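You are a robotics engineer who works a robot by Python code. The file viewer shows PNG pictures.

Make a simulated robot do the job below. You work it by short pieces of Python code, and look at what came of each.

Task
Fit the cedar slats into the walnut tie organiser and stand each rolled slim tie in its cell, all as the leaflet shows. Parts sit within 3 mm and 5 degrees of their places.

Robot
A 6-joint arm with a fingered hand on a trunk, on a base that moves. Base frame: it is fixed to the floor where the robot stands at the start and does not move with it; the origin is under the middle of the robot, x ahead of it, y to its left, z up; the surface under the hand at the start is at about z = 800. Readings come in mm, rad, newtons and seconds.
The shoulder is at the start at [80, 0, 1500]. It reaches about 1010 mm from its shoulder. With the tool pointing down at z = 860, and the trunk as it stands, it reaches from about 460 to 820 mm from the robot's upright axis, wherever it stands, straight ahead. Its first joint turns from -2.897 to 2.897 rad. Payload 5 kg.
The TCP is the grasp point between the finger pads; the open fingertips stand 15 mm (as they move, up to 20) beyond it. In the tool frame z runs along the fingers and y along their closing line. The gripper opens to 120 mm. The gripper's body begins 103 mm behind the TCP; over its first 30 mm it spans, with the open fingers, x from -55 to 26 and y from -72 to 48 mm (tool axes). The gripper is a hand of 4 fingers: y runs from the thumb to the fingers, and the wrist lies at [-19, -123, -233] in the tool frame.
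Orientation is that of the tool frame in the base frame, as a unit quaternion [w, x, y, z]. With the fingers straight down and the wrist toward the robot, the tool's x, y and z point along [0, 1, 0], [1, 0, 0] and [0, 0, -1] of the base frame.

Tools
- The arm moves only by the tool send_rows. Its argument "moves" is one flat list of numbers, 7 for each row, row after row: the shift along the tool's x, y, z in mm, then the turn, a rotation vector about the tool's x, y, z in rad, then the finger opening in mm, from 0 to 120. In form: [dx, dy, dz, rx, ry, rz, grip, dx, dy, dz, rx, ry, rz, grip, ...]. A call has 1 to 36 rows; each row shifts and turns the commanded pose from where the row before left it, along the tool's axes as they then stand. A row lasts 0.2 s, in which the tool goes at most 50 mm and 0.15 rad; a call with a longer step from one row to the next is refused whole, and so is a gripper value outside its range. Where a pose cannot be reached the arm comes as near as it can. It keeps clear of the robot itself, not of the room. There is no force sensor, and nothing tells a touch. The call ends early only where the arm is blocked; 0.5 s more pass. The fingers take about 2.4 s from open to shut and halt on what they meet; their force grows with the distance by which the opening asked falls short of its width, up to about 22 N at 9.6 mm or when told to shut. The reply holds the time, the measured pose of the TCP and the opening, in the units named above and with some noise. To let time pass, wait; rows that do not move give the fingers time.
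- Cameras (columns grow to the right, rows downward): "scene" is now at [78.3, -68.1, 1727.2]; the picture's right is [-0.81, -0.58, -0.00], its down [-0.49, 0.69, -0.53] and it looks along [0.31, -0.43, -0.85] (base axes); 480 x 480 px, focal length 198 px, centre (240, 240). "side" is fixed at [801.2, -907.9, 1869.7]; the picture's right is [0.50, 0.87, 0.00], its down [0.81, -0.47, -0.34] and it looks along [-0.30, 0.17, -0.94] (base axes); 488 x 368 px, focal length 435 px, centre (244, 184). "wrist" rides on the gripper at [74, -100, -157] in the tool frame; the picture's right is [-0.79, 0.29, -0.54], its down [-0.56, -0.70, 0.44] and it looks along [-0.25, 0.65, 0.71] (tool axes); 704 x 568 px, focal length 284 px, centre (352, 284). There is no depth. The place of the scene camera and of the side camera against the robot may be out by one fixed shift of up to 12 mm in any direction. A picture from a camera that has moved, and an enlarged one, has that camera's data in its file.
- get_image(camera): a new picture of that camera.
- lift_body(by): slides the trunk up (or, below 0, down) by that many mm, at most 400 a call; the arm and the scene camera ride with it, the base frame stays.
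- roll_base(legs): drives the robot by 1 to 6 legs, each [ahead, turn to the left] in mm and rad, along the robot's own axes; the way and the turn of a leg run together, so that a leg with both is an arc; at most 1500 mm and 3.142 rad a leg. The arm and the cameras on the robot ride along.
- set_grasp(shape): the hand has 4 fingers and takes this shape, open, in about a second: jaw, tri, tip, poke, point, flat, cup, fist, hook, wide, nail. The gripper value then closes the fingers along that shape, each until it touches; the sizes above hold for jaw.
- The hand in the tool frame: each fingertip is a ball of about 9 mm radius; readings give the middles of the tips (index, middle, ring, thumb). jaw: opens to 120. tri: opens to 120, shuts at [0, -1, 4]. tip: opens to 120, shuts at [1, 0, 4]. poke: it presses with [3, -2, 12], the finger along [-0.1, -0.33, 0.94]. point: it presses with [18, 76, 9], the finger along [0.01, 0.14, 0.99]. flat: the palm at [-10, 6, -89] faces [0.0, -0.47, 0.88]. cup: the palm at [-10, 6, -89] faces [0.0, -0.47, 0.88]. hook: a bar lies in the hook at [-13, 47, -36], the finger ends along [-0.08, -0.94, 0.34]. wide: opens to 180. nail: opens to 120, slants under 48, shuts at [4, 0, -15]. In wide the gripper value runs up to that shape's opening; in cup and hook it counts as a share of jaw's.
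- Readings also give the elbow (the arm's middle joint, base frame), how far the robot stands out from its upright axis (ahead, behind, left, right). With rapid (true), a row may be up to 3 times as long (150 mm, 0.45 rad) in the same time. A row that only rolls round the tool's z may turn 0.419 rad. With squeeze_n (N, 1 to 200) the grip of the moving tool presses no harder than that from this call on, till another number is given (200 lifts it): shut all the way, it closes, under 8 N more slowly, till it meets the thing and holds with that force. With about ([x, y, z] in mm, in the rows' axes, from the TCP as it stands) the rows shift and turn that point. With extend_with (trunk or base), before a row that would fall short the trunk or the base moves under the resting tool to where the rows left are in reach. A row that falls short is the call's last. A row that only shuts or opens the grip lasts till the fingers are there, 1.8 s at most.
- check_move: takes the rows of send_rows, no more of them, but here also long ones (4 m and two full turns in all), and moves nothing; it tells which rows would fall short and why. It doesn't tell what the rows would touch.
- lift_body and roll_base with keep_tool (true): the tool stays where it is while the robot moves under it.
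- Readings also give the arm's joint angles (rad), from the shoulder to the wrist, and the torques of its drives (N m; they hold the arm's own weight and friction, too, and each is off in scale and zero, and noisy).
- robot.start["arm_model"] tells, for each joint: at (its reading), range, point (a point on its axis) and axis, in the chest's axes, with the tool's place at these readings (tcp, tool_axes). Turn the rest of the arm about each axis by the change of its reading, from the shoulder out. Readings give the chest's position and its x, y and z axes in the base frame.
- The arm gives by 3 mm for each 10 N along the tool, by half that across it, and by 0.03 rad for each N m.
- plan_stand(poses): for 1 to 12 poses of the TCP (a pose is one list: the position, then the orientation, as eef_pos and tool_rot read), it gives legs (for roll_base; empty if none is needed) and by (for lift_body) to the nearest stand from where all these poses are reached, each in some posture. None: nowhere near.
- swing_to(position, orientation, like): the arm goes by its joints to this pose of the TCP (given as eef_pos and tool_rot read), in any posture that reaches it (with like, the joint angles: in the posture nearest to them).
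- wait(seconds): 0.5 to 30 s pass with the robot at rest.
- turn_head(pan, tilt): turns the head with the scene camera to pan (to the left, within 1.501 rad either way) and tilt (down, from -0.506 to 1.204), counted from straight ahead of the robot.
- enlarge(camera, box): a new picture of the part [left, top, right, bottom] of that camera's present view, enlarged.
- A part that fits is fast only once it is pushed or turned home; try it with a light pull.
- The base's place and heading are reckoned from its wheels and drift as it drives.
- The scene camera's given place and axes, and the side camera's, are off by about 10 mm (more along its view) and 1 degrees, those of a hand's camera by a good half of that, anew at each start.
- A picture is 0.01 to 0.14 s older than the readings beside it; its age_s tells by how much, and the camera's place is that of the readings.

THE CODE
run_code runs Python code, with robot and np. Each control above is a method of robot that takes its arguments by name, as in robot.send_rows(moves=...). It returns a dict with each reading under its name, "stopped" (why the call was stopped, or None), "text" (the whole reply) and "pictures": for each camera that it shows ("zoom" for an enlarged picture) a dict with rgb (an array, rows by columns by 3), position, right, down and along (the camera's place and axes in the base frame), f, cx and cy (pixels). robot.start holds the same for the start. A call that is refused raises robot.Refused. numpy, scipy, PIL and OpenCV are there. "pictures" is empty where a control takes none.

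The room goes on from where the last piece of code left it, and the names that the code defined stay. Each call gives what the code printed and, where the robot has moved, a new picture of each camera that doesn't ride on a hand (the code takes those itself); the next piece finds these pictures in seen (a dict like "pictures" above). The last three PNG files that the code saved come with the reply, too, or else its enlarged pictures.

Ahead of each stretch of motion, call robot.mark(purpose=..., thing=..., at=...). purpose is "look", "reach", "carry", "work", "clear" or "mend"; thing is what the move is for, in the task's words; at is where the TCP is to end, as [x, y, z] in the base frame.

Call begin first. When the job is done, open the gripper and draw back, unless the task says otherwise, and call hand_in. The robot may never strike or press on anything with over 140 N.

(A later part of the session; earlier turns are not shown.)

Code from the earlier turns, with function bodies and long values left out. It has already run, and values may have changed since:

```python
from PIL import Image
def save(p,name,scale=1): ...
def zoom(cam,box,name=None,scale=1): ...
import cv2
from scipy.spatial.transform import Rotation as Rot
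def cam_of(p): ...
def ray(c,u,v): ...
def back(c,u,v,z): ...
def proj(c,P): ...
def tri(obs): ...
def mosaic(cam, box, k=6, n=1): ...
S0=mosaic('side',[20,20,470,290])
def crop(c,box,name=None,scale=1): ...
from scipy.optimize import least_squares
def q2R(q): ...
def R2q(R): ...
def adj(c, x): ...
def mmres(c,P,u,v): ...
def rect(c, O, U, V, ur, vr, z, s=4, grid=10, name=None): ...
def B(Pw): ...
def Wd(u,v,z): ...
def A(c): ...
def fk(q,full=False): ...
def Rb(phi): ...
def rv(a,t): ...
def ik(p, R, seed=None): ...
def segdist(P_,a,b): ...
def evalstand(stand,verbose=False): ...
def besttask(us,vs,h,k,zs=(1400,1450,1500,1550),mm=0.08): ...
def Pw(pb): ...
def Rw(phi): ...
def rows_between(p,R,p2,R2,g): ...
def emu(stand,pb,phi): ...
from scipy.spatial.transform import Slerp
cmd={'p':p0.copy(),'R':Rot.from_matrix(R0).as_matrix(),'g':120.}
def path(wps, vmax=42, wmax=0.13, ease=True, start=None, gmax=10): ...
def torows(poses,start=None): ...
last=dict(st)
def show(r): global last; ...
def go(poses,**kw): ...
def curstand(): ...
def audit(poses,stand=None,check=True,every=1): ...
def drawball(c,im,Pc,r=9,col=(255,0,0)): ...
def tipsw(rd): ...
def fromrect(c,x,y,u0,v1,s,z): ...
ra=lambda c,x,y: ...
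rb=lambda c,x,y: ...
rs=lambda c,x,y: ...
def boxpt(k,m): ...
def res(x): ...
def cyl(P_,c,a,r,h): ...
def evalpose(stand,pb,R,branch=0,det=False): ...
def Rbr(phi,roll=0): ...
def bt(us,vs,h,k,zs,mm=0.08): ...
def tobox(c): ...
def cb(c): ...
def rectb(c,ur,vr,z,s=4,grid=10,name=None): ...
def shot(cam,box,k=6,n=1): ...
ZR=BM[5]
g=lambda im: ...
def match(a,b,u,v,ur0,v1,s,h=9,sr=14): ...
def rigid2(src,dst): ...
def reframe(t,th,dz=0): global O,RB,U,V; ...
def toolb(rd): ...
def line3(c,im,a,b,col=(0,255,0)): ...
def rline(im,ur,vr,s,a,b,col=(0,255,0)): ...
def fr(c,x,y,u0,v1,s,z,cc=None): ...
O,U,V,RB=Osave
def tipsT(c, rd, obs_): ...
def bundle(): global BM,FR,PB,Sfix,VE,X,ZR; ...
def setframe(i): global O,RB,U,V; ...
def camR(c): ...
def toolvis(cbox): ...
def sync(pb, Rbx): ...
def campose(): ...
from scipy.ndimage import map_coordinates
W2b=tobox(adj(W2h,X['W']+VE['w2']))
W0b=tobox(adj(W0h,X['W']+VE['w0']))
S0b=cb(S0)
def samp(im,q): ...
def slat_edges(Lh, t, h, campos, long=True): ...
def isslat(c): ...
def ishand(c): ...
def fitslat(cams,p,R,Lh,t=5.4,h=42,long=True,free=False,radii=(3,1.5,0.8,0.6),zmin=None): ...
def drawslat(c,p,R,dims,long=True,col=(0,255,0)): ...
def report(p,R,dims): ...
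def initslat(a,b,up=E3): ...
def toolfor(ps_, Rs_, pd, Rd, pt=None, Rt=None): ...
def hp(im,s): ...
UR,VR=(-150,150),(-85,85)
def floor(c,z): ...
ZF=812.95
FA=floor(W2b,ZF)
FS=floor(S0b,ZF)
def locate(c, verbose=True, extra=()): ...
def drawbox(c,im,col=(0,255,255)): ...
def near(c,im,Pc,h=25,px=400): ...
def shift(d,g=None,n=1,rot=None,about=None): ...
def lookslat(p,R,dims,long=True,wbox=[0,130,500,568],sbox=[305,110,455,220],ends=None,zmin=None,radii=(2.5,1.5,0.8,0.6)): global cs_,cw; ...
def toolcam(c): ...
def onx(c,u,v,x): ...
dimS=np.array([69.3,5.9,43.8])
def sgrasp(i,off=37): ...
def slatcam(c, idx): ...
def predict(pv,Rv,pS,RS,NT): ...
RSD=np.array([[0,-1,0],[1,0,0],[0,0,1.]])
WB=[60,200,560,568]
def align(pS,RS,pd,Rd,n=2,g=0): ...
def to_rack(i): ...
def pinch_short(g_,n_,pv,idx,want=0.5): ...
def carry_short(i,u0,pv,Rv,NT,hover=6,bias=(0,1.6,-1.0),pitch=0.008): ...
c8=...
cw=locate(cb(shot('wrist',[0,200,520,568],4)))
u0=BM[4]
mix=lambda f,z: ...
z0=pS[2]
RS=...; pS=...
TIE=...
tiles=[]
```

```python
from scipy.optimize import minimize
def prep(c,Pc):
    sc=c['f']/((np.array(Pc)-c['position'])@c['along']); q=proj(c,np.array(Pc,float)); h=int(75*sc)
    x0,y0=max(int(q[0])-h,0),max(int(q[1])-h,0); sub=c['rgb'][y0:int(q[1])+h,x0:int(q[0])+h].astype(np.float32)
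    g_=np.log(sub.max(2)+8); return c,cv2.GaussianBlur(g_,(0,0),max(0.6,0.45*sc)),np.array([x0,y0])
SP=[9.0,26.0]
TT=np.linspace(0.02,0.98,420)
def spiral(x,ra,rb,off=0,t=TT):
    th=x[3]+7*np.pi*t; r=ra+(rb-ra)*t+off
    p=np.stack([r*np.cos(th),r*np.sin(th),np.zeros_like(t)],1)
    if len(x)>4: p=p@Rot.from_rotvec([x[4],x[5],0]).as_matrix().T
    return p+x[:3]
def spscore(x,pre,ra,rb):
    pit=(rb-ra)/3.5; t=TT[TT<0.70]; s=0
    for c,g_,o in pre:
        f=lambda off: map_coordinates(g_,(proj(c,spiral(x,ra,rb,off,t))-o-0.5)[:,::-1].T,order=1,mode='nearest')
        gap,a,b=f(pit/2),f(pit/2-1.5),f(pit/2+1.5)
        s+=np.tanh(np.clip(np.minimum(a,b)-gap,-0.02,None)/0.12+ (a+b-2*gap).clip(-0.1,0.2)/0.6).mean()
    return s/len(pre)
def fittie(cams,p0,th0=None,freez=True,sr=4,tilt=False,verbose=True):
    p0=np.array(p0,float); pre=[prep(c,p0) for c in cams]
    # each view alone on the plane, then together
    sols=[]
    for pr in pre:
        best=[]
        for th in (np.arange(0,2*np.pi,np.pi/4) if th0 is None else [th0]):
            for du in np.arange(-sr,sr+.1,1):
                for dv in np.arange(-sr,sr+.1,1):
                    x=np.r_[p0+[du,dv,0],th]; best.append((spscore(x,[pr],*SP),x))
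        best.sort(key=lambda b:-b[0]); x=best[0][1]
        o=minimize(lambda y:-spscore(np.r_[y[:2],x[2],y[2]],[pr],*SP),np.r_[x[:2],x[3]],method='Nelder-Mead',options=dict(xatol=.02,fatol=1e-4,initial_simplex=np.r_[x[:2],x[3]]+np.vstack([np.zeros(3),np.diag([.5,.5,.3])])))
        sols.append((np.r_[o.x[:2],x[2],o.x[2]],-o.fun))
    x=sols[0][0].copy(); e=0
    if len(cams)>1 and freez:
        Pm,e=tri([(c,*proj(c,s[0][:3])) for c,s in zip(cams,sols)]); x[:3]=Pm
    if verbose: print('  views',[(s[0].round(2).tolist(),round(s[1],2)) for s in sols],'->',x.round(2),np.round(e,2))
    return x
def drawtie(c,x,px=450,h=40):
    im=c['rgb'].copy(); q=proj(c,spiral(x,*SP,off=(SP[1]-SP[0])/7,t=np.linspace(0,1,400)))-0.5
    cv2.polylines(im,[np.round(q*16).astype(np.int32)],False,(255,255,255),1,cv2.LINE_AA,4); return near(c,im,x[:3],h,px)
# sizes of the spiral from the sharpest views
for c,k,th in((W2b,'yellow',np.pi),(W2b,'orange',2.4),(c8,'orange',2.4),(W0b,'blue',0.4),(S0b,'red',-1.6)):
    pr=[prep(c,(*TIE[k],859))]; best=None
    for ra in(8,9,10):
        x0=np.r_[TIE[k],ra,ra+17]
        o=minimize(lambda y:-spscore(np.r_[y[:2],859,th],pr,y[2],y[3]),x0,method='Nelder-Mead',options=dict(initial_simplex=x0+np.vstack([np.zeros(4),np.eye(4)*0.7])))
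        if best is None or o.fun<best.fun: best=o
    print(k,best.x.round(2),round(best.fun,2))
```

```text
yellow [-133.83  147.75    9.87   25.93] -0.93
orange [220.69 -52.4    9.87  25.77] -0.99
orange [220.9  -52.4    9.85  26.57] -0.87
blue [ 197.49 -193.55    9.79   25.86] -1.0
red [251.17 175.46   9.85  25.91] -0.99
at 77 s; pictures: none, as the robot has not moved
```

```python
SP=[9.85,25.87]
TH={'red':-1.6,'orange':2.4,'yellow':np.pi,'green':-2.5,'teal':-2.9,'blue':0.4,'purple':-2.1,'pink':-2.0}
VW={'red':[S0b],'orange':[S0b,W2b,W0b],'yellow':[S0b,W2b,W0b],'green':[S0b,W2b],'teal':[S0b],'blue':[S0b,W0b],'purple':[S0b,W0b],'pink':[S0b,W2b]}
TX={};tiles=[]
for k in TIE:
    print(k); TX[k]=fittie(VW[k],(*TIE[k],859),TH[k]); tiles.append(drawtie(S0b,TX[k],380))
Image.fromarray(np.vstack([np.hstack(tiles[:4]),np.hstack(tiles[4:])])).save('a.png')
```

```text
red
  views [([251.18, 175.45, 859.0, -1.61], np.float64(0.99))] -> [251.18 175.45 859.    -1.61] 0
orange
  views [([219.68, -53.19, 859.0, 2.53], np.float64(0.95)), ([220.7, -52.41, 859.0, 2.47], np.float64(0.99)), ([219.34, -51.71, 859.0, 2.45], np.float64(0.95))] -> [219.68 -52.55 860.24   2.53] [0.05 0.11 0.14]
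yellow
  views [([-133.93, 146.76, 859.0, 3.15], np.float64(0.96)), ([-133.82, 147.74, 859.0, 3.06], np.float64(0.93)), ([-134.71, 148.38, 859.0, 3.08], np.float64(0.69))] -> [-133.48  147.06  859.99    3.15] [0.05 0.11 0.07]
green
  views [([421.91, -7.59, 859.0, -2.3], np.float64(0.99)), ([423.54, -6.66, 859.0, -2.57], np.float64(0.94))] -> [421.69  -6.94 860.3   -2.3 ] [0.04 0.04]
teal
  views [([633.55, 181.59, 859.0, -2.9], np.float64(0.98))] -> [633.55 181.59 859.    -2.9 ] 0
blue
  views [([197.87, -195.01, 859.0, 0.42], np.float64(0.97)), ([197.48, -193.56, 859.0, 0.44], np.float64(1.0))] -> [ 197.9  -194.1   860.41    0.42] [0.05 0.05]
purple
  views [([-140.32, -220.44, 859.0, -2.27], np.float64(0.97)), ([-140.76, -219.2, 859.0, -2.33], np.float64(0.98))] -> [-139.76 -219.59  860.05   -2.27] [0.16 0.16]
pink
  views [([550.24, -5.65, 859.0, -1.84], np.float64(0.94)), ([552.27, -4.82, 859.0, -1.99], np.float64(0.72))] -> [549.89  -5.07 860.26  -1.84] [0. 0.]
at 77 s; pictures: a.png
```

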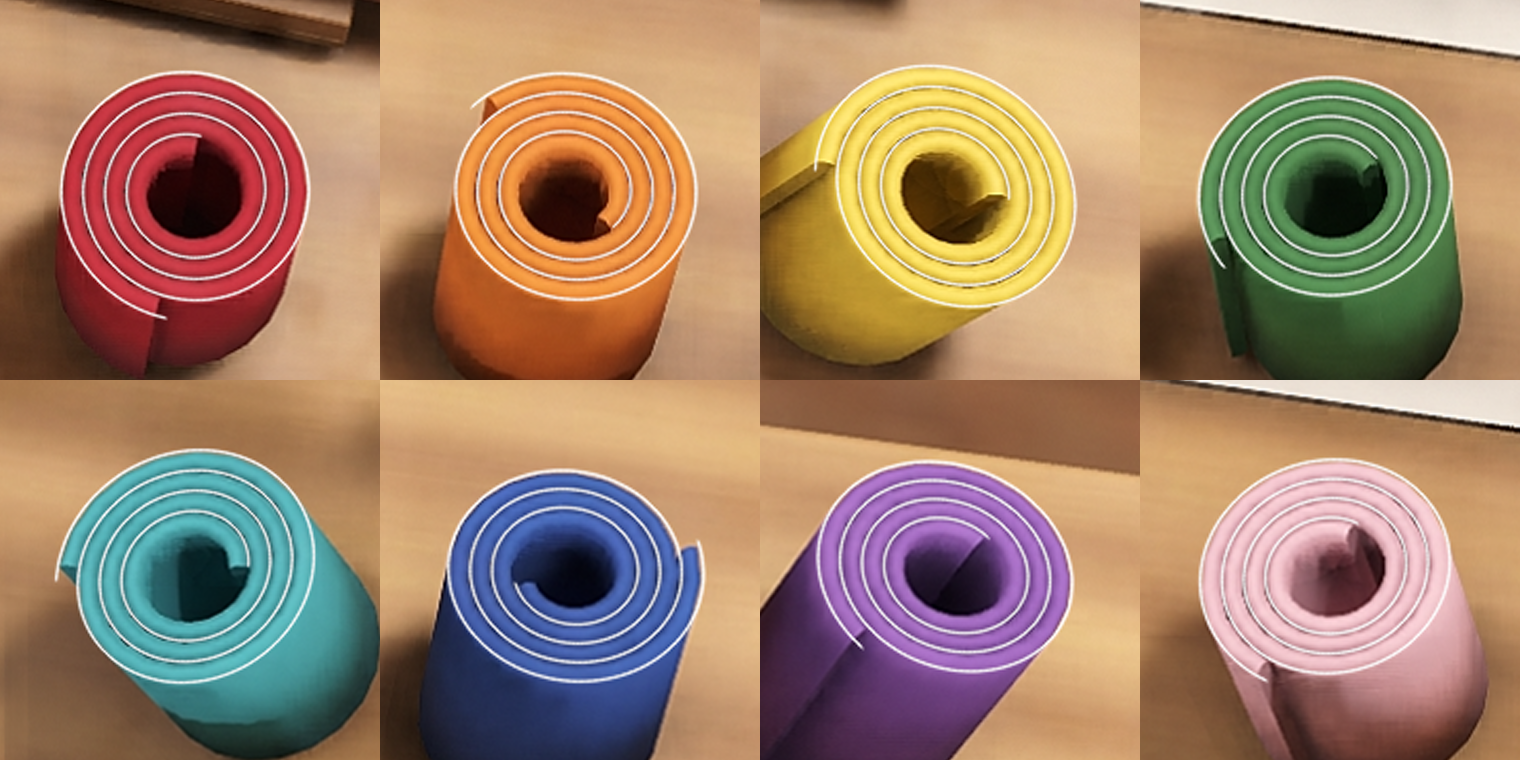

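```python
for k in('red','teal'):
    TX[k][:3]=back(S0b,*proj(S0b,TX[k][:3]),860.2)
print({k:TX[k][:3].round(1) for k in TX})
CELL={'red':(-101.8,34),'orange':(-34,34),'yellow':(34,34),'green':(101.8,34),'teal':(-101.8,-34),'blue':(-34,-34),'purple':(34,-34),'pink':(101.8,-34)}
cs=curstand(); print(cs)
def tab(p,phis,zc):
    out=[]
    for ph in phis:
        e=evalpose(cs[:3]+(zc,),p,Rb(ph)); out.append((ph,None if e is None else (int(e[2]),e[4],round(e[1],2))))
    return out
for k,phis,zc in(('red',(45,60,75,90),1500),('orange',(30,45,60,75,90),1500),('yellow',(75,90,105,120,135),1500),('green',(-60,-50,-40,-30,-20),1555),('pink',(-50,-40,-30,-20,-10),1555),('pink',(-50,-40,-30,-20,-10),1530),('blue',(-40,-20,0,20,45,70,90),1555),('purple',(45,70,90,120),1555)):
    print(k,zc,tab((*TX[k][:2],860),phis,zc))
for k,phis,zc in(('red',(45,60,75,90,105),1500),('orange',(45,60,90),1500),('yellow',(90,105,120),1500),('green',(36,45),1555),('blue',(0,20,36),1555),('purple',(36,),1555),('pink',(36,),1555)):
    print('cell',k,zc,tab((*CELL[k],872),phis,zc))
```

```text
{'red': array([251.2, 175.8, 860.2]), 'orange': array([219.7, -52.5, 860.2]), 'yellow': array([-133.5,  147.1,  860. ]), 'green': array([421.7,  -6.9, 860.3]), 'teal': array([633.1, 181.9, 860.2]), 'blue': array([ 197.9, -194.1,  860.4]), 'purple': array([-139.8, -219.6,  860. ]), 'pink': array([549.9,  -5.1, 860.3])}
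(np.float64(145.34265484838988), np.float64(-568.4647681148138), np.float64(58.591277269855986), np.float64(1500.9))
red 1500 [(45, (84, 'f2', np.float64(0.59))), (60, (63, 'f2', np.float64(0.68))), (75, (41, 'f2', np.float64(0.71))), (90, (23, 'f2', np.float64(0.68)))]
orange 1500 [(30, (69, 'hand', np.float64(0.55))), (45, (62, 'hand', np.float64(0.72))), (60, (51, 'hand', np.float64(0.76))), (75, (36, 'hand', np.float64(0.74))), (90, (17, 'hand', np.float64(0.75)))]
yellow 1500 [(75, (144, 'f2', np.float64(0.19))), (90, (123, 'f2', np.float64(0.37))), (105, (119, 'f2', np.float64(0.43))), (120, (122, 'f1', np.float64(0.4))), (135, (138, 'f1', np.float64(0.27)))]
green 1555 [(-60, None), (-50, None), (-40, (43, 'f2', np.float64(0.29))), (-30, (27, 'f2', np.float64(0.47))), (-20, (17, 'f2', np.float64(0.52)))]
pink 1555 [(-50, None), (-40, None), (-30, None), (-20, (31, 'f2', np.float64(0.29))), (-10, (15, 'f2', np.float64(0.46)))]
pink 1530 [(-50, None), (-40, None), (-30, (33, 'f2', np.float64(0.27))), (-20, (15, 'f2', np.float64(0.46))), (-10, (4, 'f2', np.float64(0.59)))]
blue 1555 [(-40, (48, 'hand', np.float64(-0.03))), (-20, (45, 'hand', np.float64(0.09))), (0, (46, 'hand', np.float64(0.25))), (20, (35, 'cam', np.float64(0.47))), (45, (35, 'cam', np.float64(0.7))), (70, (40, 'hand', np.float64(0.65))), (90, (42, 'hand', np.float64(0.66)))]
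purple 1555 [(45, (67, 'hand', np.float64(0.29))), (70, (67, 'hand', np.float64(0.52))), (90, (69, 'hand', np.float64(0.75))), (120, (62, 'hand', np.float64(0.87)))]
cell red 1500 [(45, (102, 'f1', np.float64(0.53))), (60, (92, 'f1', np.float64(0.65))), (75, (85, 'f2', np.float64(0.78))), (90, (82, 'f2', np.float64(0.9))), (105, (80, 'f2', np.float64(0.98)))]
cell orange 1500 [(45, (87, 'f1', np.float64(0.53))), (60, (82, 'f2', np.float64(0.66))), (90, (77, 'f2', np.float64(0.91)))]
cell yellow 1500 [(90, (78, 'f2', np.float64(0.92))), (105, (84, 'f2', np.float64(0.96))), (120, (79, 'cam', np.float64(0.92)))]
cell green 1555 [(36, (103, 'f2', np.float64(0.66))), (45, (100, 'f2', np.float64(0.75)))]
cell blue 1555 [(0, (69, 'hand', np.float64(0.28))), (20, (71, 'hand', np.float64(0.36))), (36, (68, 'hand', np.float64(0.48)))]
cell purple 1555 [(36, (61, 'hand', np.float64(0.52)))]
cell pink 1555 [(36, (61, 'hand', np.float64(0.58)))]
at 77 s; pictures: none, as the robot has not moved
```

```python
def phi_of(R): R=RB.T@R; return np.degrees(np.arctan2(R[1,1],R[0,1]))
def est():
    a,Ra=toolb(last); b,Rb_=campose(); return (a+b)/2,Rot.from_matrix([Ra,Rb_]).mean().as_matrix()
def reach_path(k,ph,start,zt=900,g=72,rotf=(0.08,0.55,0.97),zh=880):
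    p1=B(start['p']); t=TX[k][:3]; Rp=Rw(ph); Rm=Slerp([0,1],Rot.from_matrix([start['R'],Rp])); mix=lambda f,z: Pw(np.r_[p1[:2]+(t[:2]-p1[:2])*f,z])
    L=np.linalg.norm(t[:2]-p1[:2]); g0=start['g']
    return path([(mix(min(.2,20/L),zt),Rm(rotf[0]).as_matrix(),g0+(g-g0)*0.1),(mix(0.5,zt+4),Rm(rotf[1]).as_matrix(),g0+(g-g0)*0.7),(mix(1-min(.2,14/L),zt-2),Rm(rotf[2]).as_matrix(),g),(mix(1,zh),Rp,g)],vmax=38,wmax=0.14,start=start)
def tail(ps): return {'p':ps[-1][0],'R':ps[-1][1],'g':ps[-1][2]}
def minclear(ps,stand=None):
    stand=stand or curstand(); E=[evalpose(stand,B(p),RB.T@R) for p,R,g in ps]
    if any(e is None for e in E): return 'unreachable in model',[i for i,e in enumerate(E) if e is None]
    e=min(E,key=lambda e:e[2]); return round(e[2]),e[4],'joint margin',round(min(e[1] for e in E),2),'rows',len(ps)
def chk(ps): print(minclear(ps),robot.check_move(moves=torows(ps[:36]))['text'].split('\n')[0][:300])
up=shift((0,0,0),g=15)+shift((0,0,7),g=15)+shift((0,0,22),g=16)
ps=reach_path('red',70,tail(up),rotf=(0.12,0.7,1.0)); chk(up+ps)
robot.mark(purpose='clear',thing='short cedar slat',at=[float(x) for x in up[-1][0]])
r=go(up)
robot.mark(purpose='reach',thing='red tie',at=[float(x) for x in Pw((*TX['red'][:2],860))])
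r=go(ps)
TW=[220,230,480,480]
cw=cb(shot('wrist',TW,4)); x=fittie([cw],TX['red'][:3],TX['red'][3]); Image.fromarray(drawtie(cw,x,700,70)).save('a.png'); print(toolvis(cw)[0],est()[0])
cs_=cb(shot('side',[305,110,455,220])); save(cs_,'b.png',1.5)
```

```text
(53, 'f2', 'joint margin', np.float64(0.44), 'rows', 19) every row is in reach
t 79.0 stopped None box [ 68.3 -37.6 872.3] err(box) [ 0.97 -1.01 -0.64] rot err [0.001 0.004 0.001] w 15.9 
 q [-0.52, 0.185, 0.0, 1.482, 0.689, -1.567, -1.604] chest [66.0, -183.6, 1500.8] 
 tips [[11.2, 16.4, 5.2], [-10.6, 15.8, 5.3], [-33.3, -8.0, -65.5], [-0.2, -18.0, 3.3]]
t 82.7 stopped None box [250.2 176.3 878.4] err(box) [-0.99  0.52 -1.6 ] rot err [0.001 0.004 0.005] w 69.7 
 q [-0.476, 0.463, 0.0, 1.098, -0.197, -0.944, 0.339] chest [66.0, -183.4, 1500.8] 
 tips [[11.2, 44.5, 4.1], [-11.3, 44.3, 5.2], [-33.3, -8.0, -65.5], [-0.3, -46.5, 3.0]]
  views [([250.12, 179.0, 860.2, -2.44], np.float64(-0.07))] -> [250.12 179.   860.2   -2.44] 0
[250.74  176.177 880.323] [250.471 176.249 879.362]
at 83 s; pictures: scene, side, a.png, b.png
```

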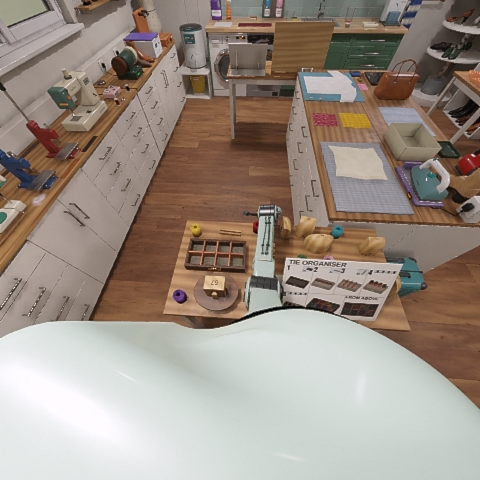

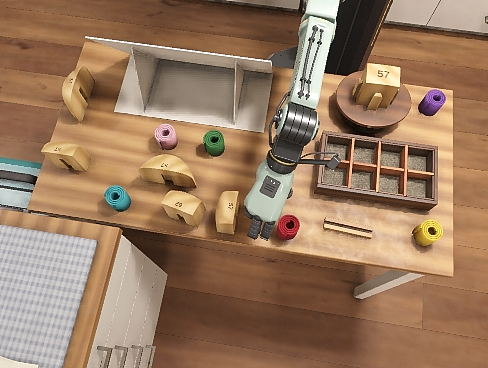

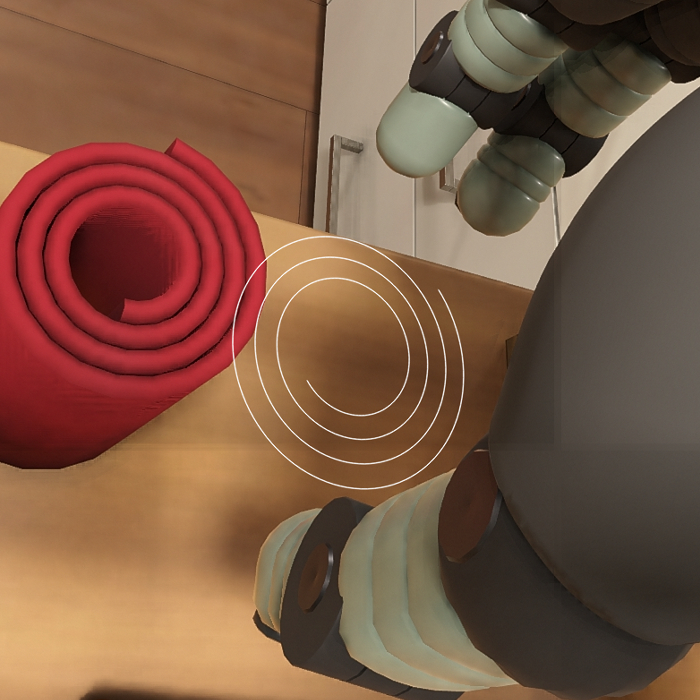

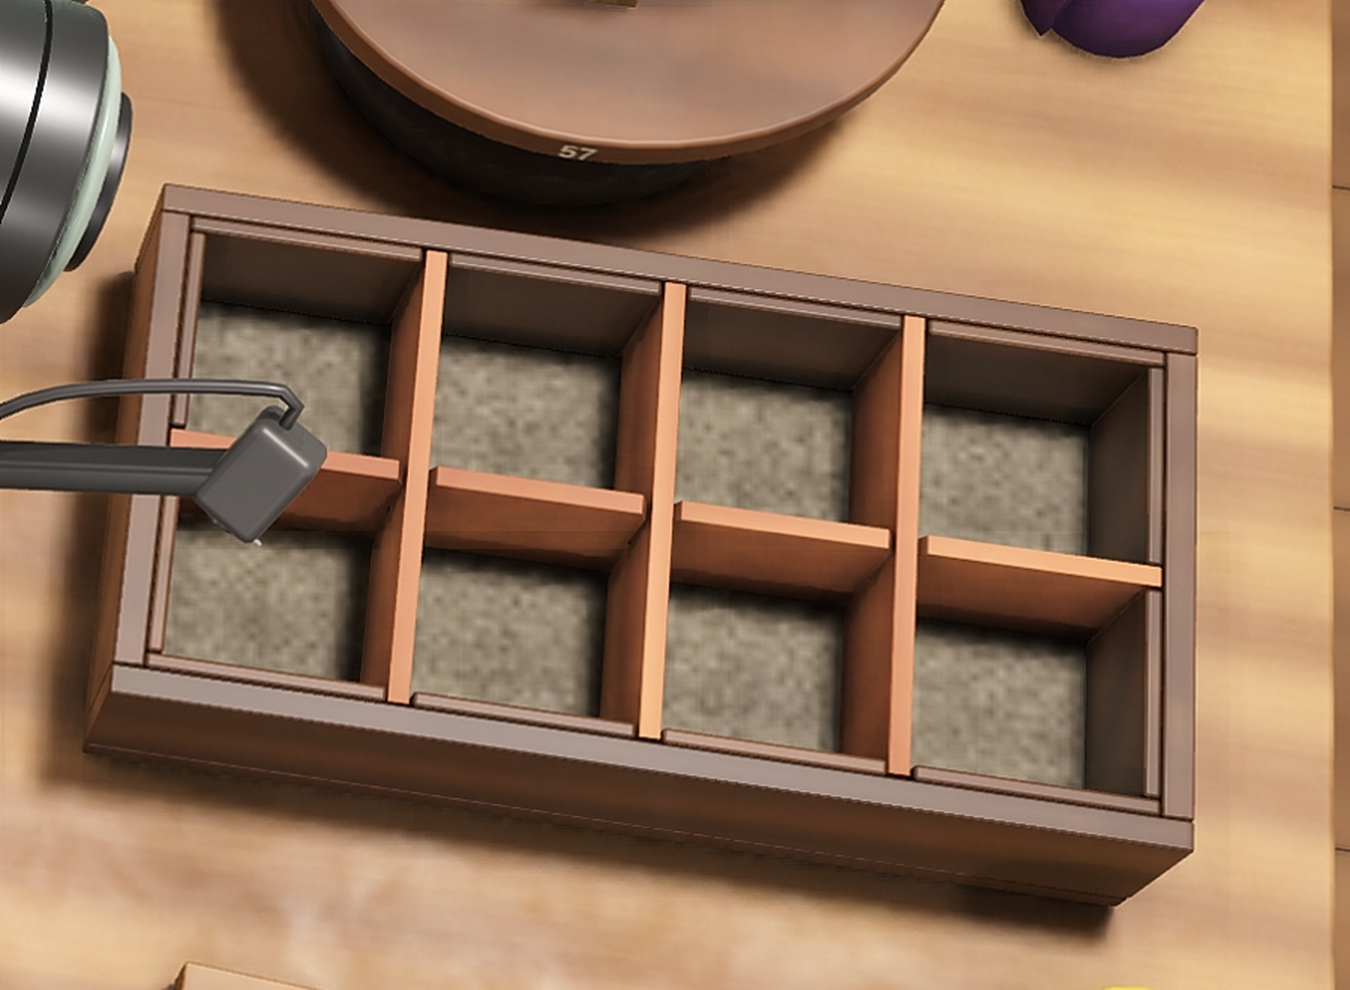

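```python
Snow=cb(shot('side',[20,20,470,290]))
a=cv2.resize(S0['rgb'],None,fx=0.5,fy=0.5,interpolation=cv2.INTER_AREA); b=cv2.resize(Snow['rgb'],None,fx=0.5,fy=0.5,interpolation=cv2.INTER_AREA)
Image.fromarray(b).save('a.png'); Image.fromarray(np.clip(np.abs(a.astype(int)-b.astype(int))*2,0,255).astype(np.uint8)).save('b.png')
cw=cb(shot('wrist',[120,200,480,480],4))
p_=back(Snow,(289.5-20)*6,(224.5-20)*6,860.2); print(p_)
x=fittie([Snow,cw],p_,None,sr=5); Image.fromarray(np.hstack([drawtie(Snow,x),drawtie(cw,x)])).save('c.png')
```

```text
[202.354 186.369 860.2  ]
  views [([201.91, 187.32, 860.2, 4.61], np.float64(0.99)), ([203.64, 187.49, 860.2, 4.35], np.float64(0.99))] -> [202.65 187.29 861.27   4.61] [0.75 0.75]
at 83 s; pictures: a.png, b.png, c.png
```

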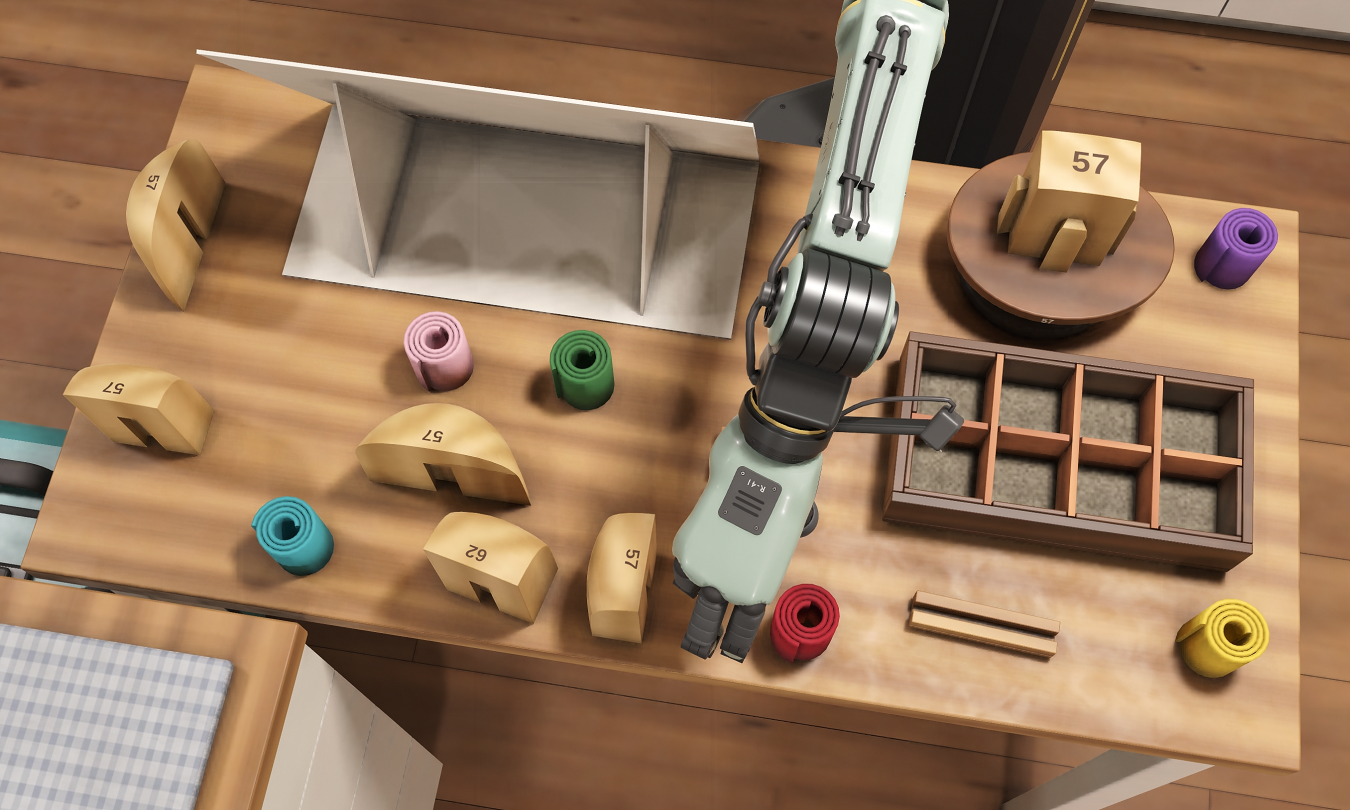

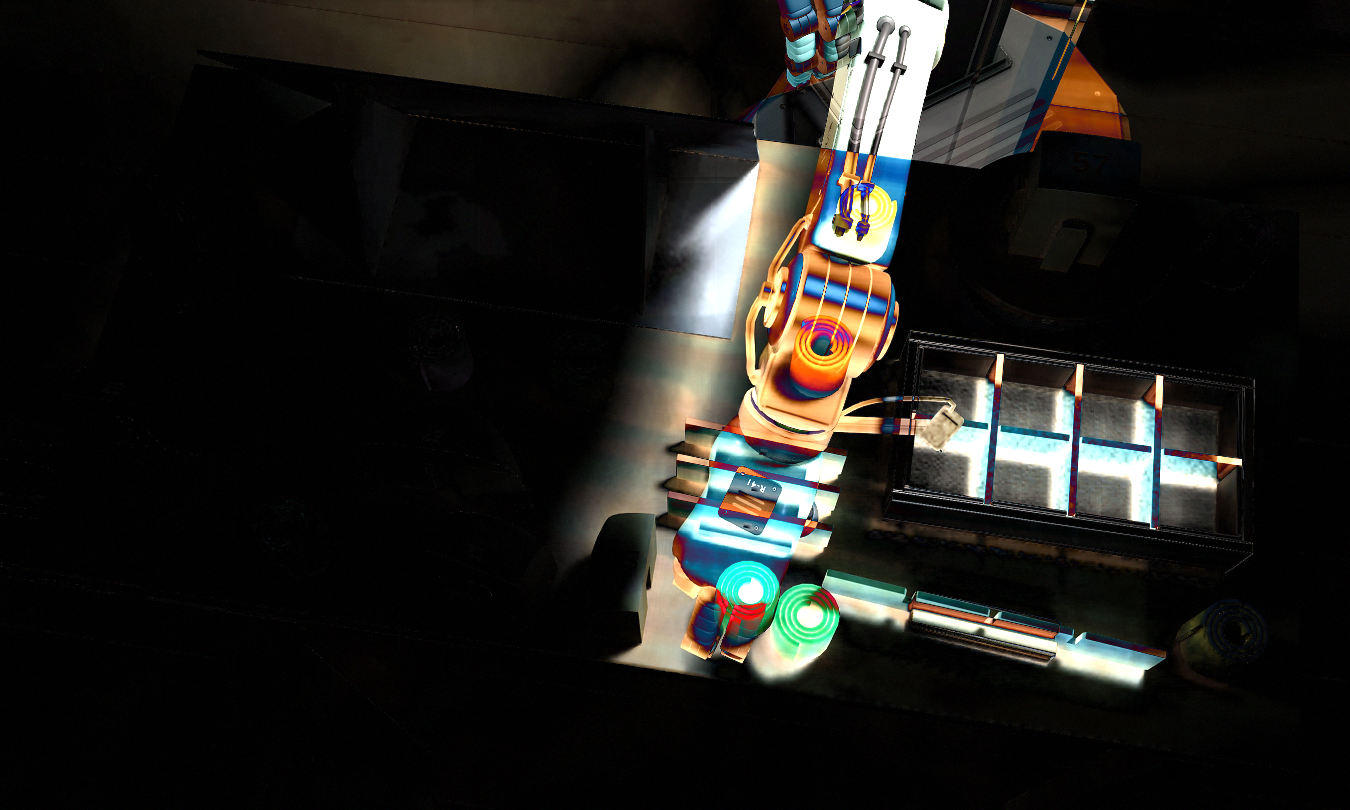

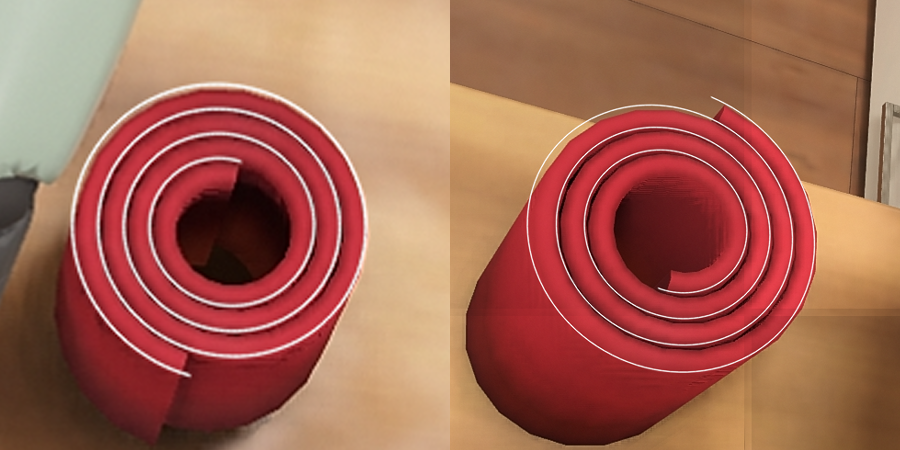

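```python
TX['red']=np.array([201.9,187.3,860.2,4.6])
def tie_check(k,sr=4):
    # where the tie stands against the hand, from the wrist picture
    global cw
    cw=cb(shot('wrist',TW,4)); pc,Rc_=toolvis(cw); pe,Re=est()
    x=fittie([cw],TX[k][:3]+[0,0,pc[2]-pe[2]],TX[k][3]-0.1,sr=sr); Image.fromarray(drawtie(cw,x,700,70)).save('a.png')
    d=x[:3]-pc; print('tie from TCP by wrist camera',d.round(2),' by readings',(TX[k][:3]-pe).round(2)); return d,TX[k][:3]-pe
sync(np.array([249.8,176.2,879.2]),est()[1])
robot.mark(purpose='reach',thing='red tie',at=[float(x) for x in Pw((*TX['red'][:2],860))])
ps=path([(Pw((226,182,882)),Rw(70),72),(Pw((*TX['red'][:2],877)),Rw(70),72)],vmax=22); chk(ps)
r=go(ps)
d1,d2=tie_check('red')
```

```text
(60, 'f2', 'joint margin', np.float64(0.71), 'rows', 4) every row is in reach
t 83.9 stopped None box [201.6 186.  877. ] err(box) [-0.3  -1.35  0.  ] rot err [ 0.001  0.002 -0.005] w 69.6 
 q [-0.564, 0.492, 0.0, 1.045, -0.269, -0.942, 0.461] chest [66.1, -183.8, 1500.8] 
 tips [[11.2, 44.5, 4.1], [-11.3, 44.3, 5.2], [-33.3, -8.0, -65.5], [-0.3, -46.5, 3.0]]
  views [([203.66, 186.74, 860.13, 4.62], np.float64(1.0))] -> [203.66 186.74 860.13   4.62] 0
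tie from TCP by wrist camera [ -0.11   0.38 -16.73]  by readings [ -0.79   1.15 -16.73]
at 84 s; pictures: scene, side, a.png
```

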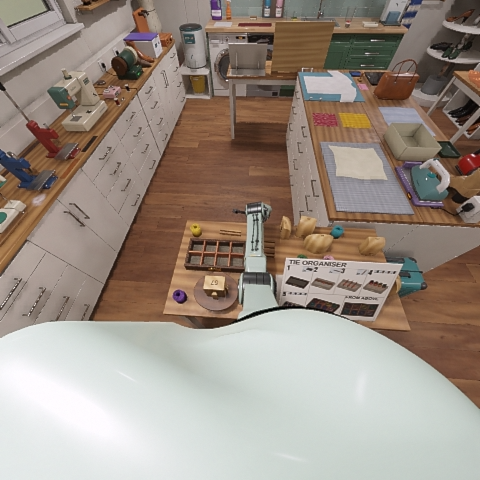

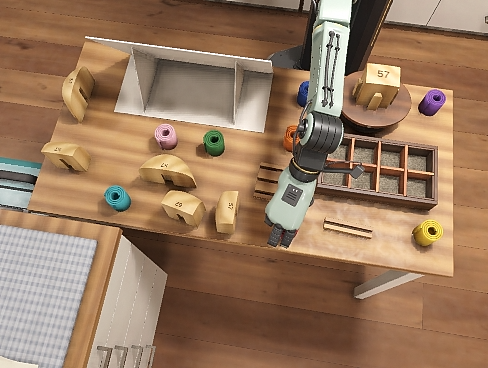

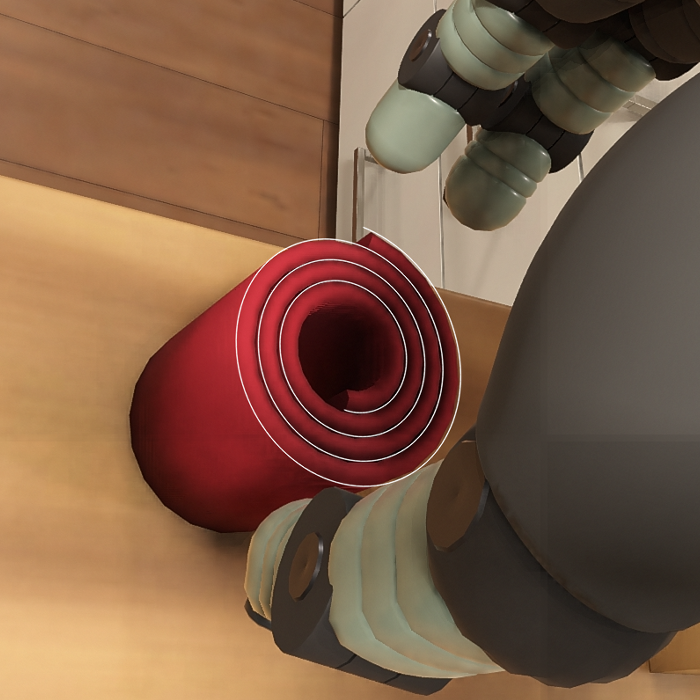

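```python
def grip_tie(k,d1,d2,sq=10):
    d=0.6*d1+0.4*d2; d[2]=d[2]-0.5
    r=go(shift(d*[0.8,0.8,0.4],g=70)+shift(d*[1,1,0.8],g=67)+shift(d,g=64))
    r=go(shift((0,0,0),g=0),squeeze_n=sq)
    return tie_check(k,sr=3)
d1,d2=grip_tie('red',d1,d2)
```

```text
t 84.9 stopped None box [202.4 187.9 858.9] err(box) [ 0.93 -0.07 -0.87] rot err [ 0.001  0.004 -0.005] w 63.3 
 q [-0.564, 0.506, 0.0, 0.97, -0.281, -0.885, 0.482] chest [66.1, -183.7, 1500.8] 
 tips [[11.2, 40.3, 5.0], [-10.6, 40.7, 4.6], [-33.7, -7.7, -65.0], [0.5, -41.9, 3.2]]
t 86.2 stopped None box [202.3 187.9 858.9] err(box) [ 0.79 -0.05 -0.87] rot err [ 0.001  0.004 -0.005] w 48.1 
 q [-0.564, 0.506, 0.0, 0.972, -0.279, -0.885, 0.482] chest [66.2, -183.7, 1500.8] 
 tips [[10.9, 32.8, 4.8], [-10.7, 31.4, 4.5], [-32.5, -8.6, -67.7], [-1.1, -35.3, 3.5]]
  views [([203.07, 188.03, 860.75, 4.67], np.float64(0.89))] -> [203.07 188.03 860.75   4.67] 0
tie from TCP by wrist camera [0.26 0.   0.75]  by readings [-0.66 -0.68  0.75]
at 86 s; pictures: scene, side, a.png
```

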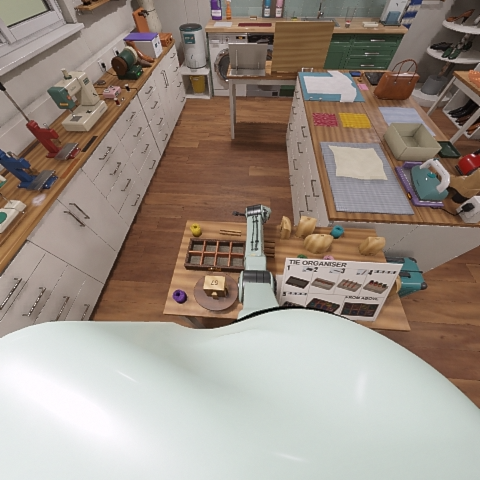

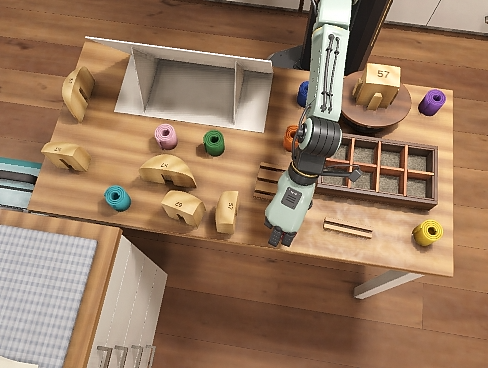

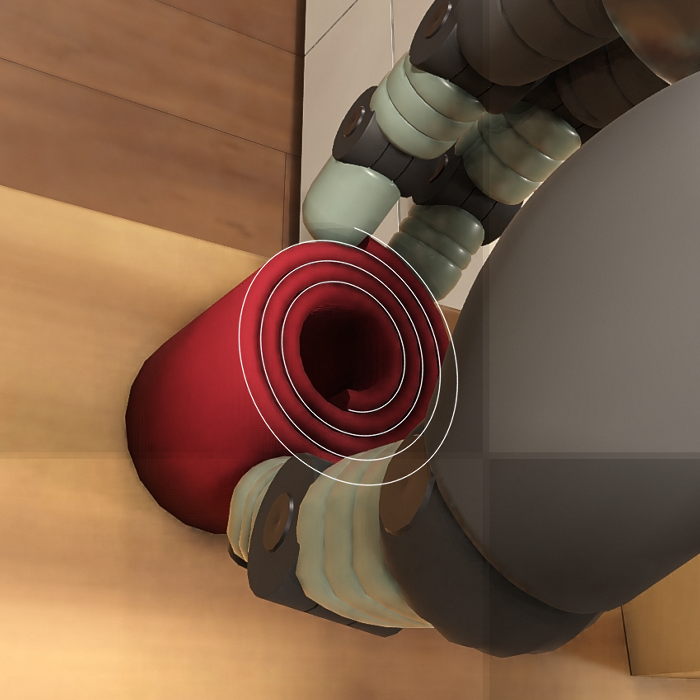

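```python
from scipy.spatial import ConvexHull
def outline(c,x):
    t=np.linspace(5/7,1,41); p=spiral(np.r_[0,0,0,x[3]],*SP,off=2.1,t=t)
    Pp=np.vstack([p+[0,0,-0.5],p+[0,0,-58.3]]); Pp=Pp@Rot.from_rotvec([x[4],x[5],0]).as_matrix().T+x[:3]
    return Pp
def fittilt(c,x,rad=(3,1.5,0.8)):
    x=np.r_[x[:4],0,0] if len(x)==4 else x.copy(); im=cv2.GaussianBlur(c['rgb'].astype(np.float32),(0,0),1.0)
    for rd in rad:
        Pp=outline(c,x); q=proj(c,Pp); hv=ConvexHull(q).vertices; ctr=q.mean(0); M=[]
        for a,b in zip(hv,np.roll(hv,-1)):
            if a<41 and b<41: continue
            n=max(1,int(np.linalg.norm(Pp[a]-Pp[b])/2.5)); d=q[b]-q[a]; d/=np.linalg.norm(d); nn=np.array([d[1],-d[0]]); nn*=np.sign(nn@(q[a]-ctr))
            for s in (np.arange(n)+.5)/n:
                P3=Pp[a]+s*(Pp[b]-Pp[a]); q0=proj(c,P3); sc=c['f']/((P3-c['position'])@c['along']); o=np.linspace(-rd,rd,31)
                qq=q0+(o*sc)[:,None]*nn; out,inn=samp(im,qq+0.35*sc*nn),samp(im,qq-0.35*sc*nn)
                o2,i2=samp(im,qq+1.2*sc*nn),samp(im,qq-1.2*sc*nn)
                gr=np.linalg.norm(np.log(out+10)-np.log(inn+10),axis=1)*~(ishand(o2)&(np.ptp(o2,axis=1)<45))*(np.ptp(i2,axis=1)>0.22*i2.max(1))
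                gr=np.nan_to_num(gr)*np.exp(-0.5*(o/rd)**2); j=gr.argmax()
                if 0<j<30 and gr[j]>0.15: M.append((a,b,s,qq[j],nn,sc))
        def res(y):
            Pp=outline(c,np.r_[x[:4],y]); return np.r_[[((proj(c,Pp[a]+s*(Pp[b]-Pp[a]))-q_)@nn)/sc/0.4 for a,b,s,q_,nn,sc in M],y/0.05]
        x[4:]=least_squares(res,x[4:],loss='cauchy',x_scale='jac').x
    print('  tilt',x[4:].round(3),'n',len(M)); return x
def drawtie2(c,x,px=700,h=75):
    im=c['rgb'].copy(); q=proj(c,spiral(x,*SP,off=(SP[1]-SP[0])/7,t=np.linspace(0,1,400)))-0.5
    cv2.polylines(im,[np.round(q*16).astype(np.int32)],False,(255,255,255),1,cv2.LINE_AA,4)
    q=proj(c,outline(c,x)); q=q[ConvexHull(q).vertices]-0.5; cv2.polylines(im,[np.round(q*16).astype(np.int32)],True,(0,255,0),1,cv2.LINE_AA,4)
    drawbox(c,im)
    for a,b in GRID: line3(c,im,a,b,(0,255,255))
    return near(c,im,x[:3]-[0,0,25],h,px)
ZS=856.5
GRID=[((a,y,ZS),(b,y,ZS)) for y in(-2.9,2.9) for a,b in((-136,-75),(-61,-7),(7,61),(75,136))]+[((u+y,-68,ZS),(u+y,68,ZS)) for u in(-67.7,0.1,68.1) for y in(-2.9,2.9)]
def locate2(c,verbose=True):
    # refine a camera on the top edges of the seated slats and the felt
    ims=cv2.GaussianBlur(c['rgb'].astype(np.float32),(0,0),0.8); c1=c; F=[]
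    fb=floor(c,ZF)
    for u,v in [(u,v) for u in range(-123,124,8) for v in range(-55,56,8)]:
        d,s=match(FA if (u>-112 and v>-50 or u>-90) and u<105 else FS,fb,u,v,UR[0],VR[1],3,h=6,sr=4)
        if s>0.82: F.append((np.array([u,v,ZF]),proj(c,np.array([u+d[0],v+d[1],ZF]))))
    M=[]; x=np.zeros(6)
    def res(x):
        cc=adj(c,x); r=[x/[1.2,1.2,1.2,.002,.002,.002]]
        if F: Pf=np.array([f[0] for f in F]); r.append(((proj(cc,Pf)-np.array([f[1] for f in F]))*(((Pf-cc['position'])@cc['along'])/cc['f'])[:,None]).ravel()/0.25)
        if M: P3,q,nn,sc=MM; r.append(((proj(cc,P3)-q)*nn).sum(1)/sc/0.7)
        return np.concatenate(r)
    if len(F)>=3: x=least_squares(res,x,loss='cauchy',x_scale='jac').x; c1=adj(c,x)
    for rad in((1.5,0.9) if len(F)>=3 else (2.8,1.5,0.9)):
        M=[]
        for gi,(a,b) in enumerate(GRID):
            a,b=np.array(a),np.array(b); n=int(np.linalg.norm(b-a)/3); P3=a+((np.arange(n)+.5)/n)[:,None]*(b-a)
            dep=(P3-c1['position'])@c1['along']
            if dep.min()<20: continue
            inw=np.array([0,-np.sign(a[1]),0]) if gi<8 else np.array([1. if (gi-8)%2==0 else -1.,0,0]); o=np.linspace(-rad,rad,41)
            PP=P3[:,None]+o[None,:,None]*inw; f=lambda e: samp(ims,proj(c1,PP+e*inw))
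            i1,o1,i2,o2=f(0.35),f(-0.35),f(1.5),f(-1.2)
            gr=np.linalg.norm(i1-o1,axis=-1)*(isslat(i2)&isslat(f(4.0))&~ishand(o2)&(np.linalg.norm(f(4.2)-i2,axis=-1)<22))
            g2=np.nan_to_num(gr)*np.exp(-0.5*(o/rad)**2); j=g2.argmax(1); q=proj(c1,P3); d=q[-1]-q[0]; d/=np.linalg.norm(d); nn=np.array([-d[1],d[0]])
            M+=[(P3[k],proj(c1,PP[k,j[k]]),nn,c1['f']/dep[k]) for k in range(n) if 0<j[k]<40 and g2[k,j[k]]>12]
        MM=[np.array([m[k] for m in M]) for k in range(4)]
        x=least_squares(res,x,loss='cauchy',x_scale='jac').x; c1=adj(c,x)
    if verbose: print('  felt',len(F),'edges',len(M),'corr',x)
    return c1
def held(k):
    # remember the tie's place in the tool frame
    global HT
    pc,Rc_=toolvis(cw); x=fittie([cw],pc+[0,0,HZ],TX[k][3]-0.1,sr=3,verbose=False); x=fittilt(cw,x)
    HT=dict(p=Rc_.T@(x[:3]-pc),th=x[3]-np.arctan2(Rc_[1,1],Rc_[0,1]),tilt0=Rc_.T@np.r_[x[4:],0]); print(HT); return x
def carry_path(k,ph,zt,bias=(0,0,0),zh=921.5,rotf=(0.1,0.55,0.97)):
    p1=B(cmd['p']); t=np.r_[CELL[k],0]+bias; Rp=Rw(ph); Rm=Slerp([0,1],Rot.from_matrix([cmd['R'],Rp])); mix=lambda f,z: Pw(np.r_[p1[:2]+(t[:2]-p1[:2])*f,z])
    L=np.linalg.norm(t[:2]-p1[:2])
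    return path([(mix(0,p1[2]+22),cmd['R'],0),(mix(min(.2,25/L),zt-6),Rm(rotf[0]).as_matrix(),0),(mix(0.5,zt),Rm(rotf[1]).as_matrix(),0),(mix(1-min(.2,12/L),zt-3),Rm(rotf[2]).as_matrix(),0),(mix(1,zh),Rp,0)],vmax=36,wmax=0.135)
def look_held(k,tilt=True):
    global cw
    cw=locate2(cb(shot('wrist',[60,170,600,568],4))); pc,Rc_=toolvis(cw)
    x=fittie([cw],pc+Rc_@HT['p'],HT['th']+np.arctan2(Rc_[1,1],Rc_[0,1]),sr=3,verbose=False)
    x=fittilt(cw,x) if tilt else np.r_[x,0,0]
    bot=x[:3]+Rot.from_rotvec([x[4],x[5],0]).apply([0,0,-59.8])
    print('tool',pc.round(2),'cmd',B(cmd['p']).round(2),'top',x[:3].round(2),'bottom',bot.round(2),'cell',CELL[k],'in hand',(Rc_.T@(x[:3]-pc)).round(2))
    Image.fromarray(drawtie2(cw,x,900,95)).save('a.png'); return x,bot
HZ=0.75; x=held('red'); Image.fromarray(drawtie2(cw,x)).save('b.png')
sync(np.array([202.0,187.4,859.4]),est()[1])
ps=carry_path('red',70,936); chk(ps)
robot.mark(purpose='carry',thing='red tie',at=[float(x) for x in Pw((*CELL['red'],871.5))])
r=go(ps)
x,bot=look_held('red')
```

```text
tilt [ 0.007 -0.001] n 42
{'p': array([-0.226,  0.041, -0.751]), 'th': np.float64(3.45024090250581), 'tilt0': array([-0.007,  0.002, -0.   ])}
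(85, 'f2', 'joint margin', np.float64(0.6), 'rows', 13) every row is in reach
t 89.3 stopped None box [-103.4   33.4  919.8] err(box) [-1.59 -0.6  -1.7 ] rot err [-0.001 -0.002  0.001] w 46.7 
 q [-1.203, 0.353, 0.0, 1.398, -0.545, -1.396, 1.0] chest [65.1, -183.6, 1500.5] 
 tips [[10.9, 32.8, 4.8], [-11.5, 30.9, 3.3], [-32.8, -4.9, -77.3], [0.2, -33.5, 2.6]]
  felt 24 edges 201 corr [-1.596  0.097 -1.512 -0.     0.     0.004]
  tilt [-0.004  0.01 ] n 44
tool [-103.14   32.05  921.35] cmd [-101.8   34.   921.5] top [-102.46   32.63  922.1 ] bottom [-103.08   32.38  862.31] cell (-101.8, 34) in hand [-0.44  0.78 -0.75]
at 89 s; pictures: scene, side, b.png, a.png
```

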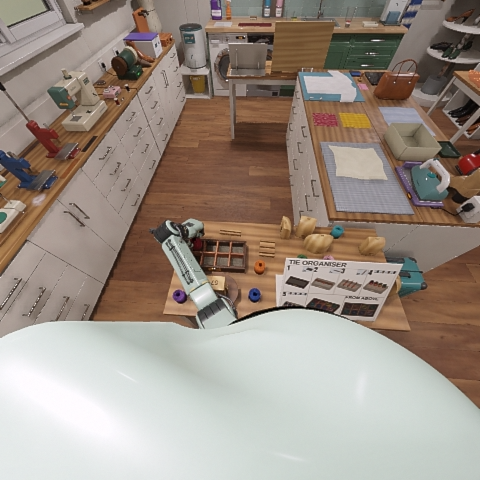

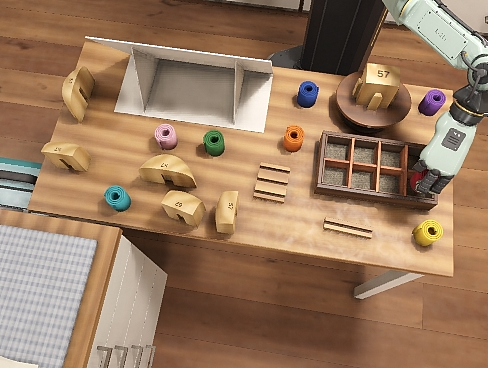

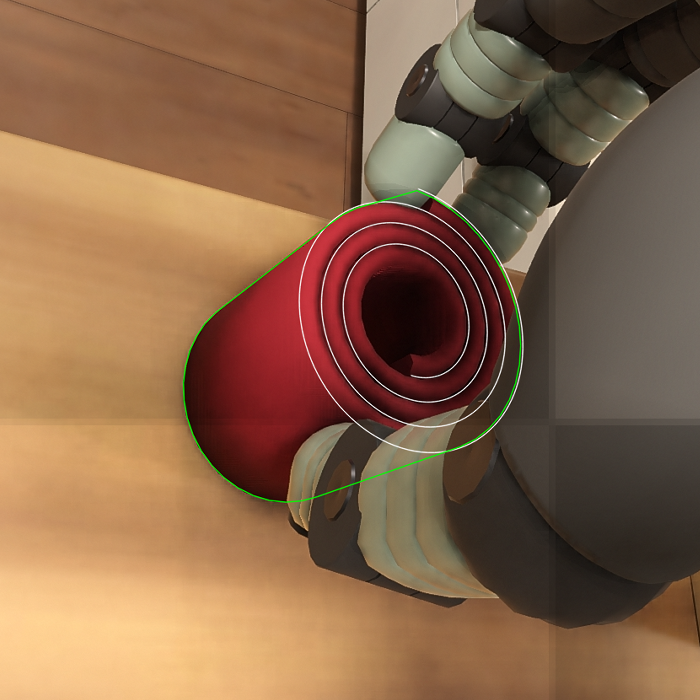

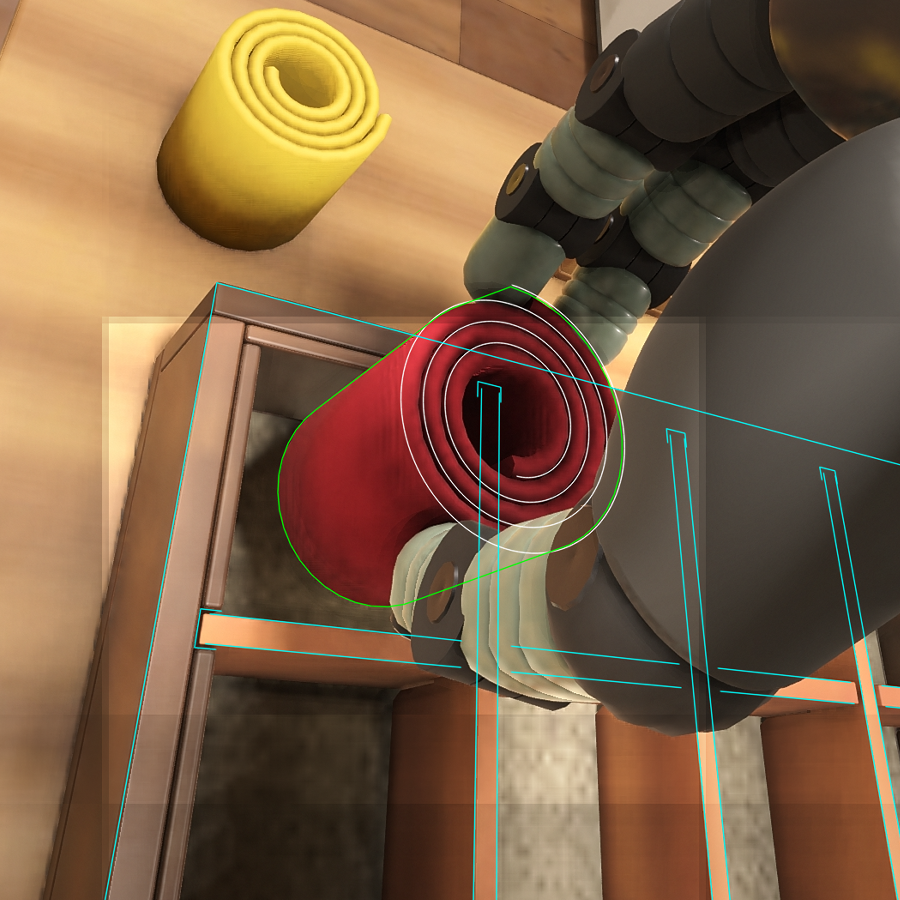

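```python
CELL={k:(np.sign(u)*(101.85 if abs(u)>50 else 33.95),np.sign(v)*33.95) for k,(u,v) in CELL.items()}
def lower(k,x,bot):
    d=np.r_[np.array(CELL[k])-(0.7*bot[:2]+0.3*x[:2]),816.0-bot[2]]
    r=go([shift(d*[min(1,f*5),min(1,f*5),f])[0] for f in(0.1,0.3,0.55,0.78,0.93,1)])
    return look_held(k,tilt=False)
x,bot=lower('red',x,bot)
```

```text
t 90.9 stopped None box [-100.8   36.7  873.4] err(box) [-0.01  1.18 -1.79] rot err [-0.001 -0.002  0.001] w 46.7 
 q [-1.196, 0.356, 0.0, 1.255, -0.559, -1.272, 1.068] chest [65.2, -183.2, 1500.5] 
 tips [[10.9, 32.8, 4.8], [-11.5, 30.9, 3.3], [-32.8, -4.9, -77.3], [0.2, -33.5, 2.6]]
  felt 14 edges 166 corr [-2.872  0.601 -0.642 -0.003  0.     0.001]
tool [-101.01   35.3   873.58] cmd [-100.76   35.49  875.19] top [-100.49   35.83  874.34] bottom [-100.49   35.83  814.54] cell (np.float64(-101.85), np.float64(33.95)) in hand [-0.31  0.68 -0.75]
at 91 s; pictures: scene, side, a.png
```

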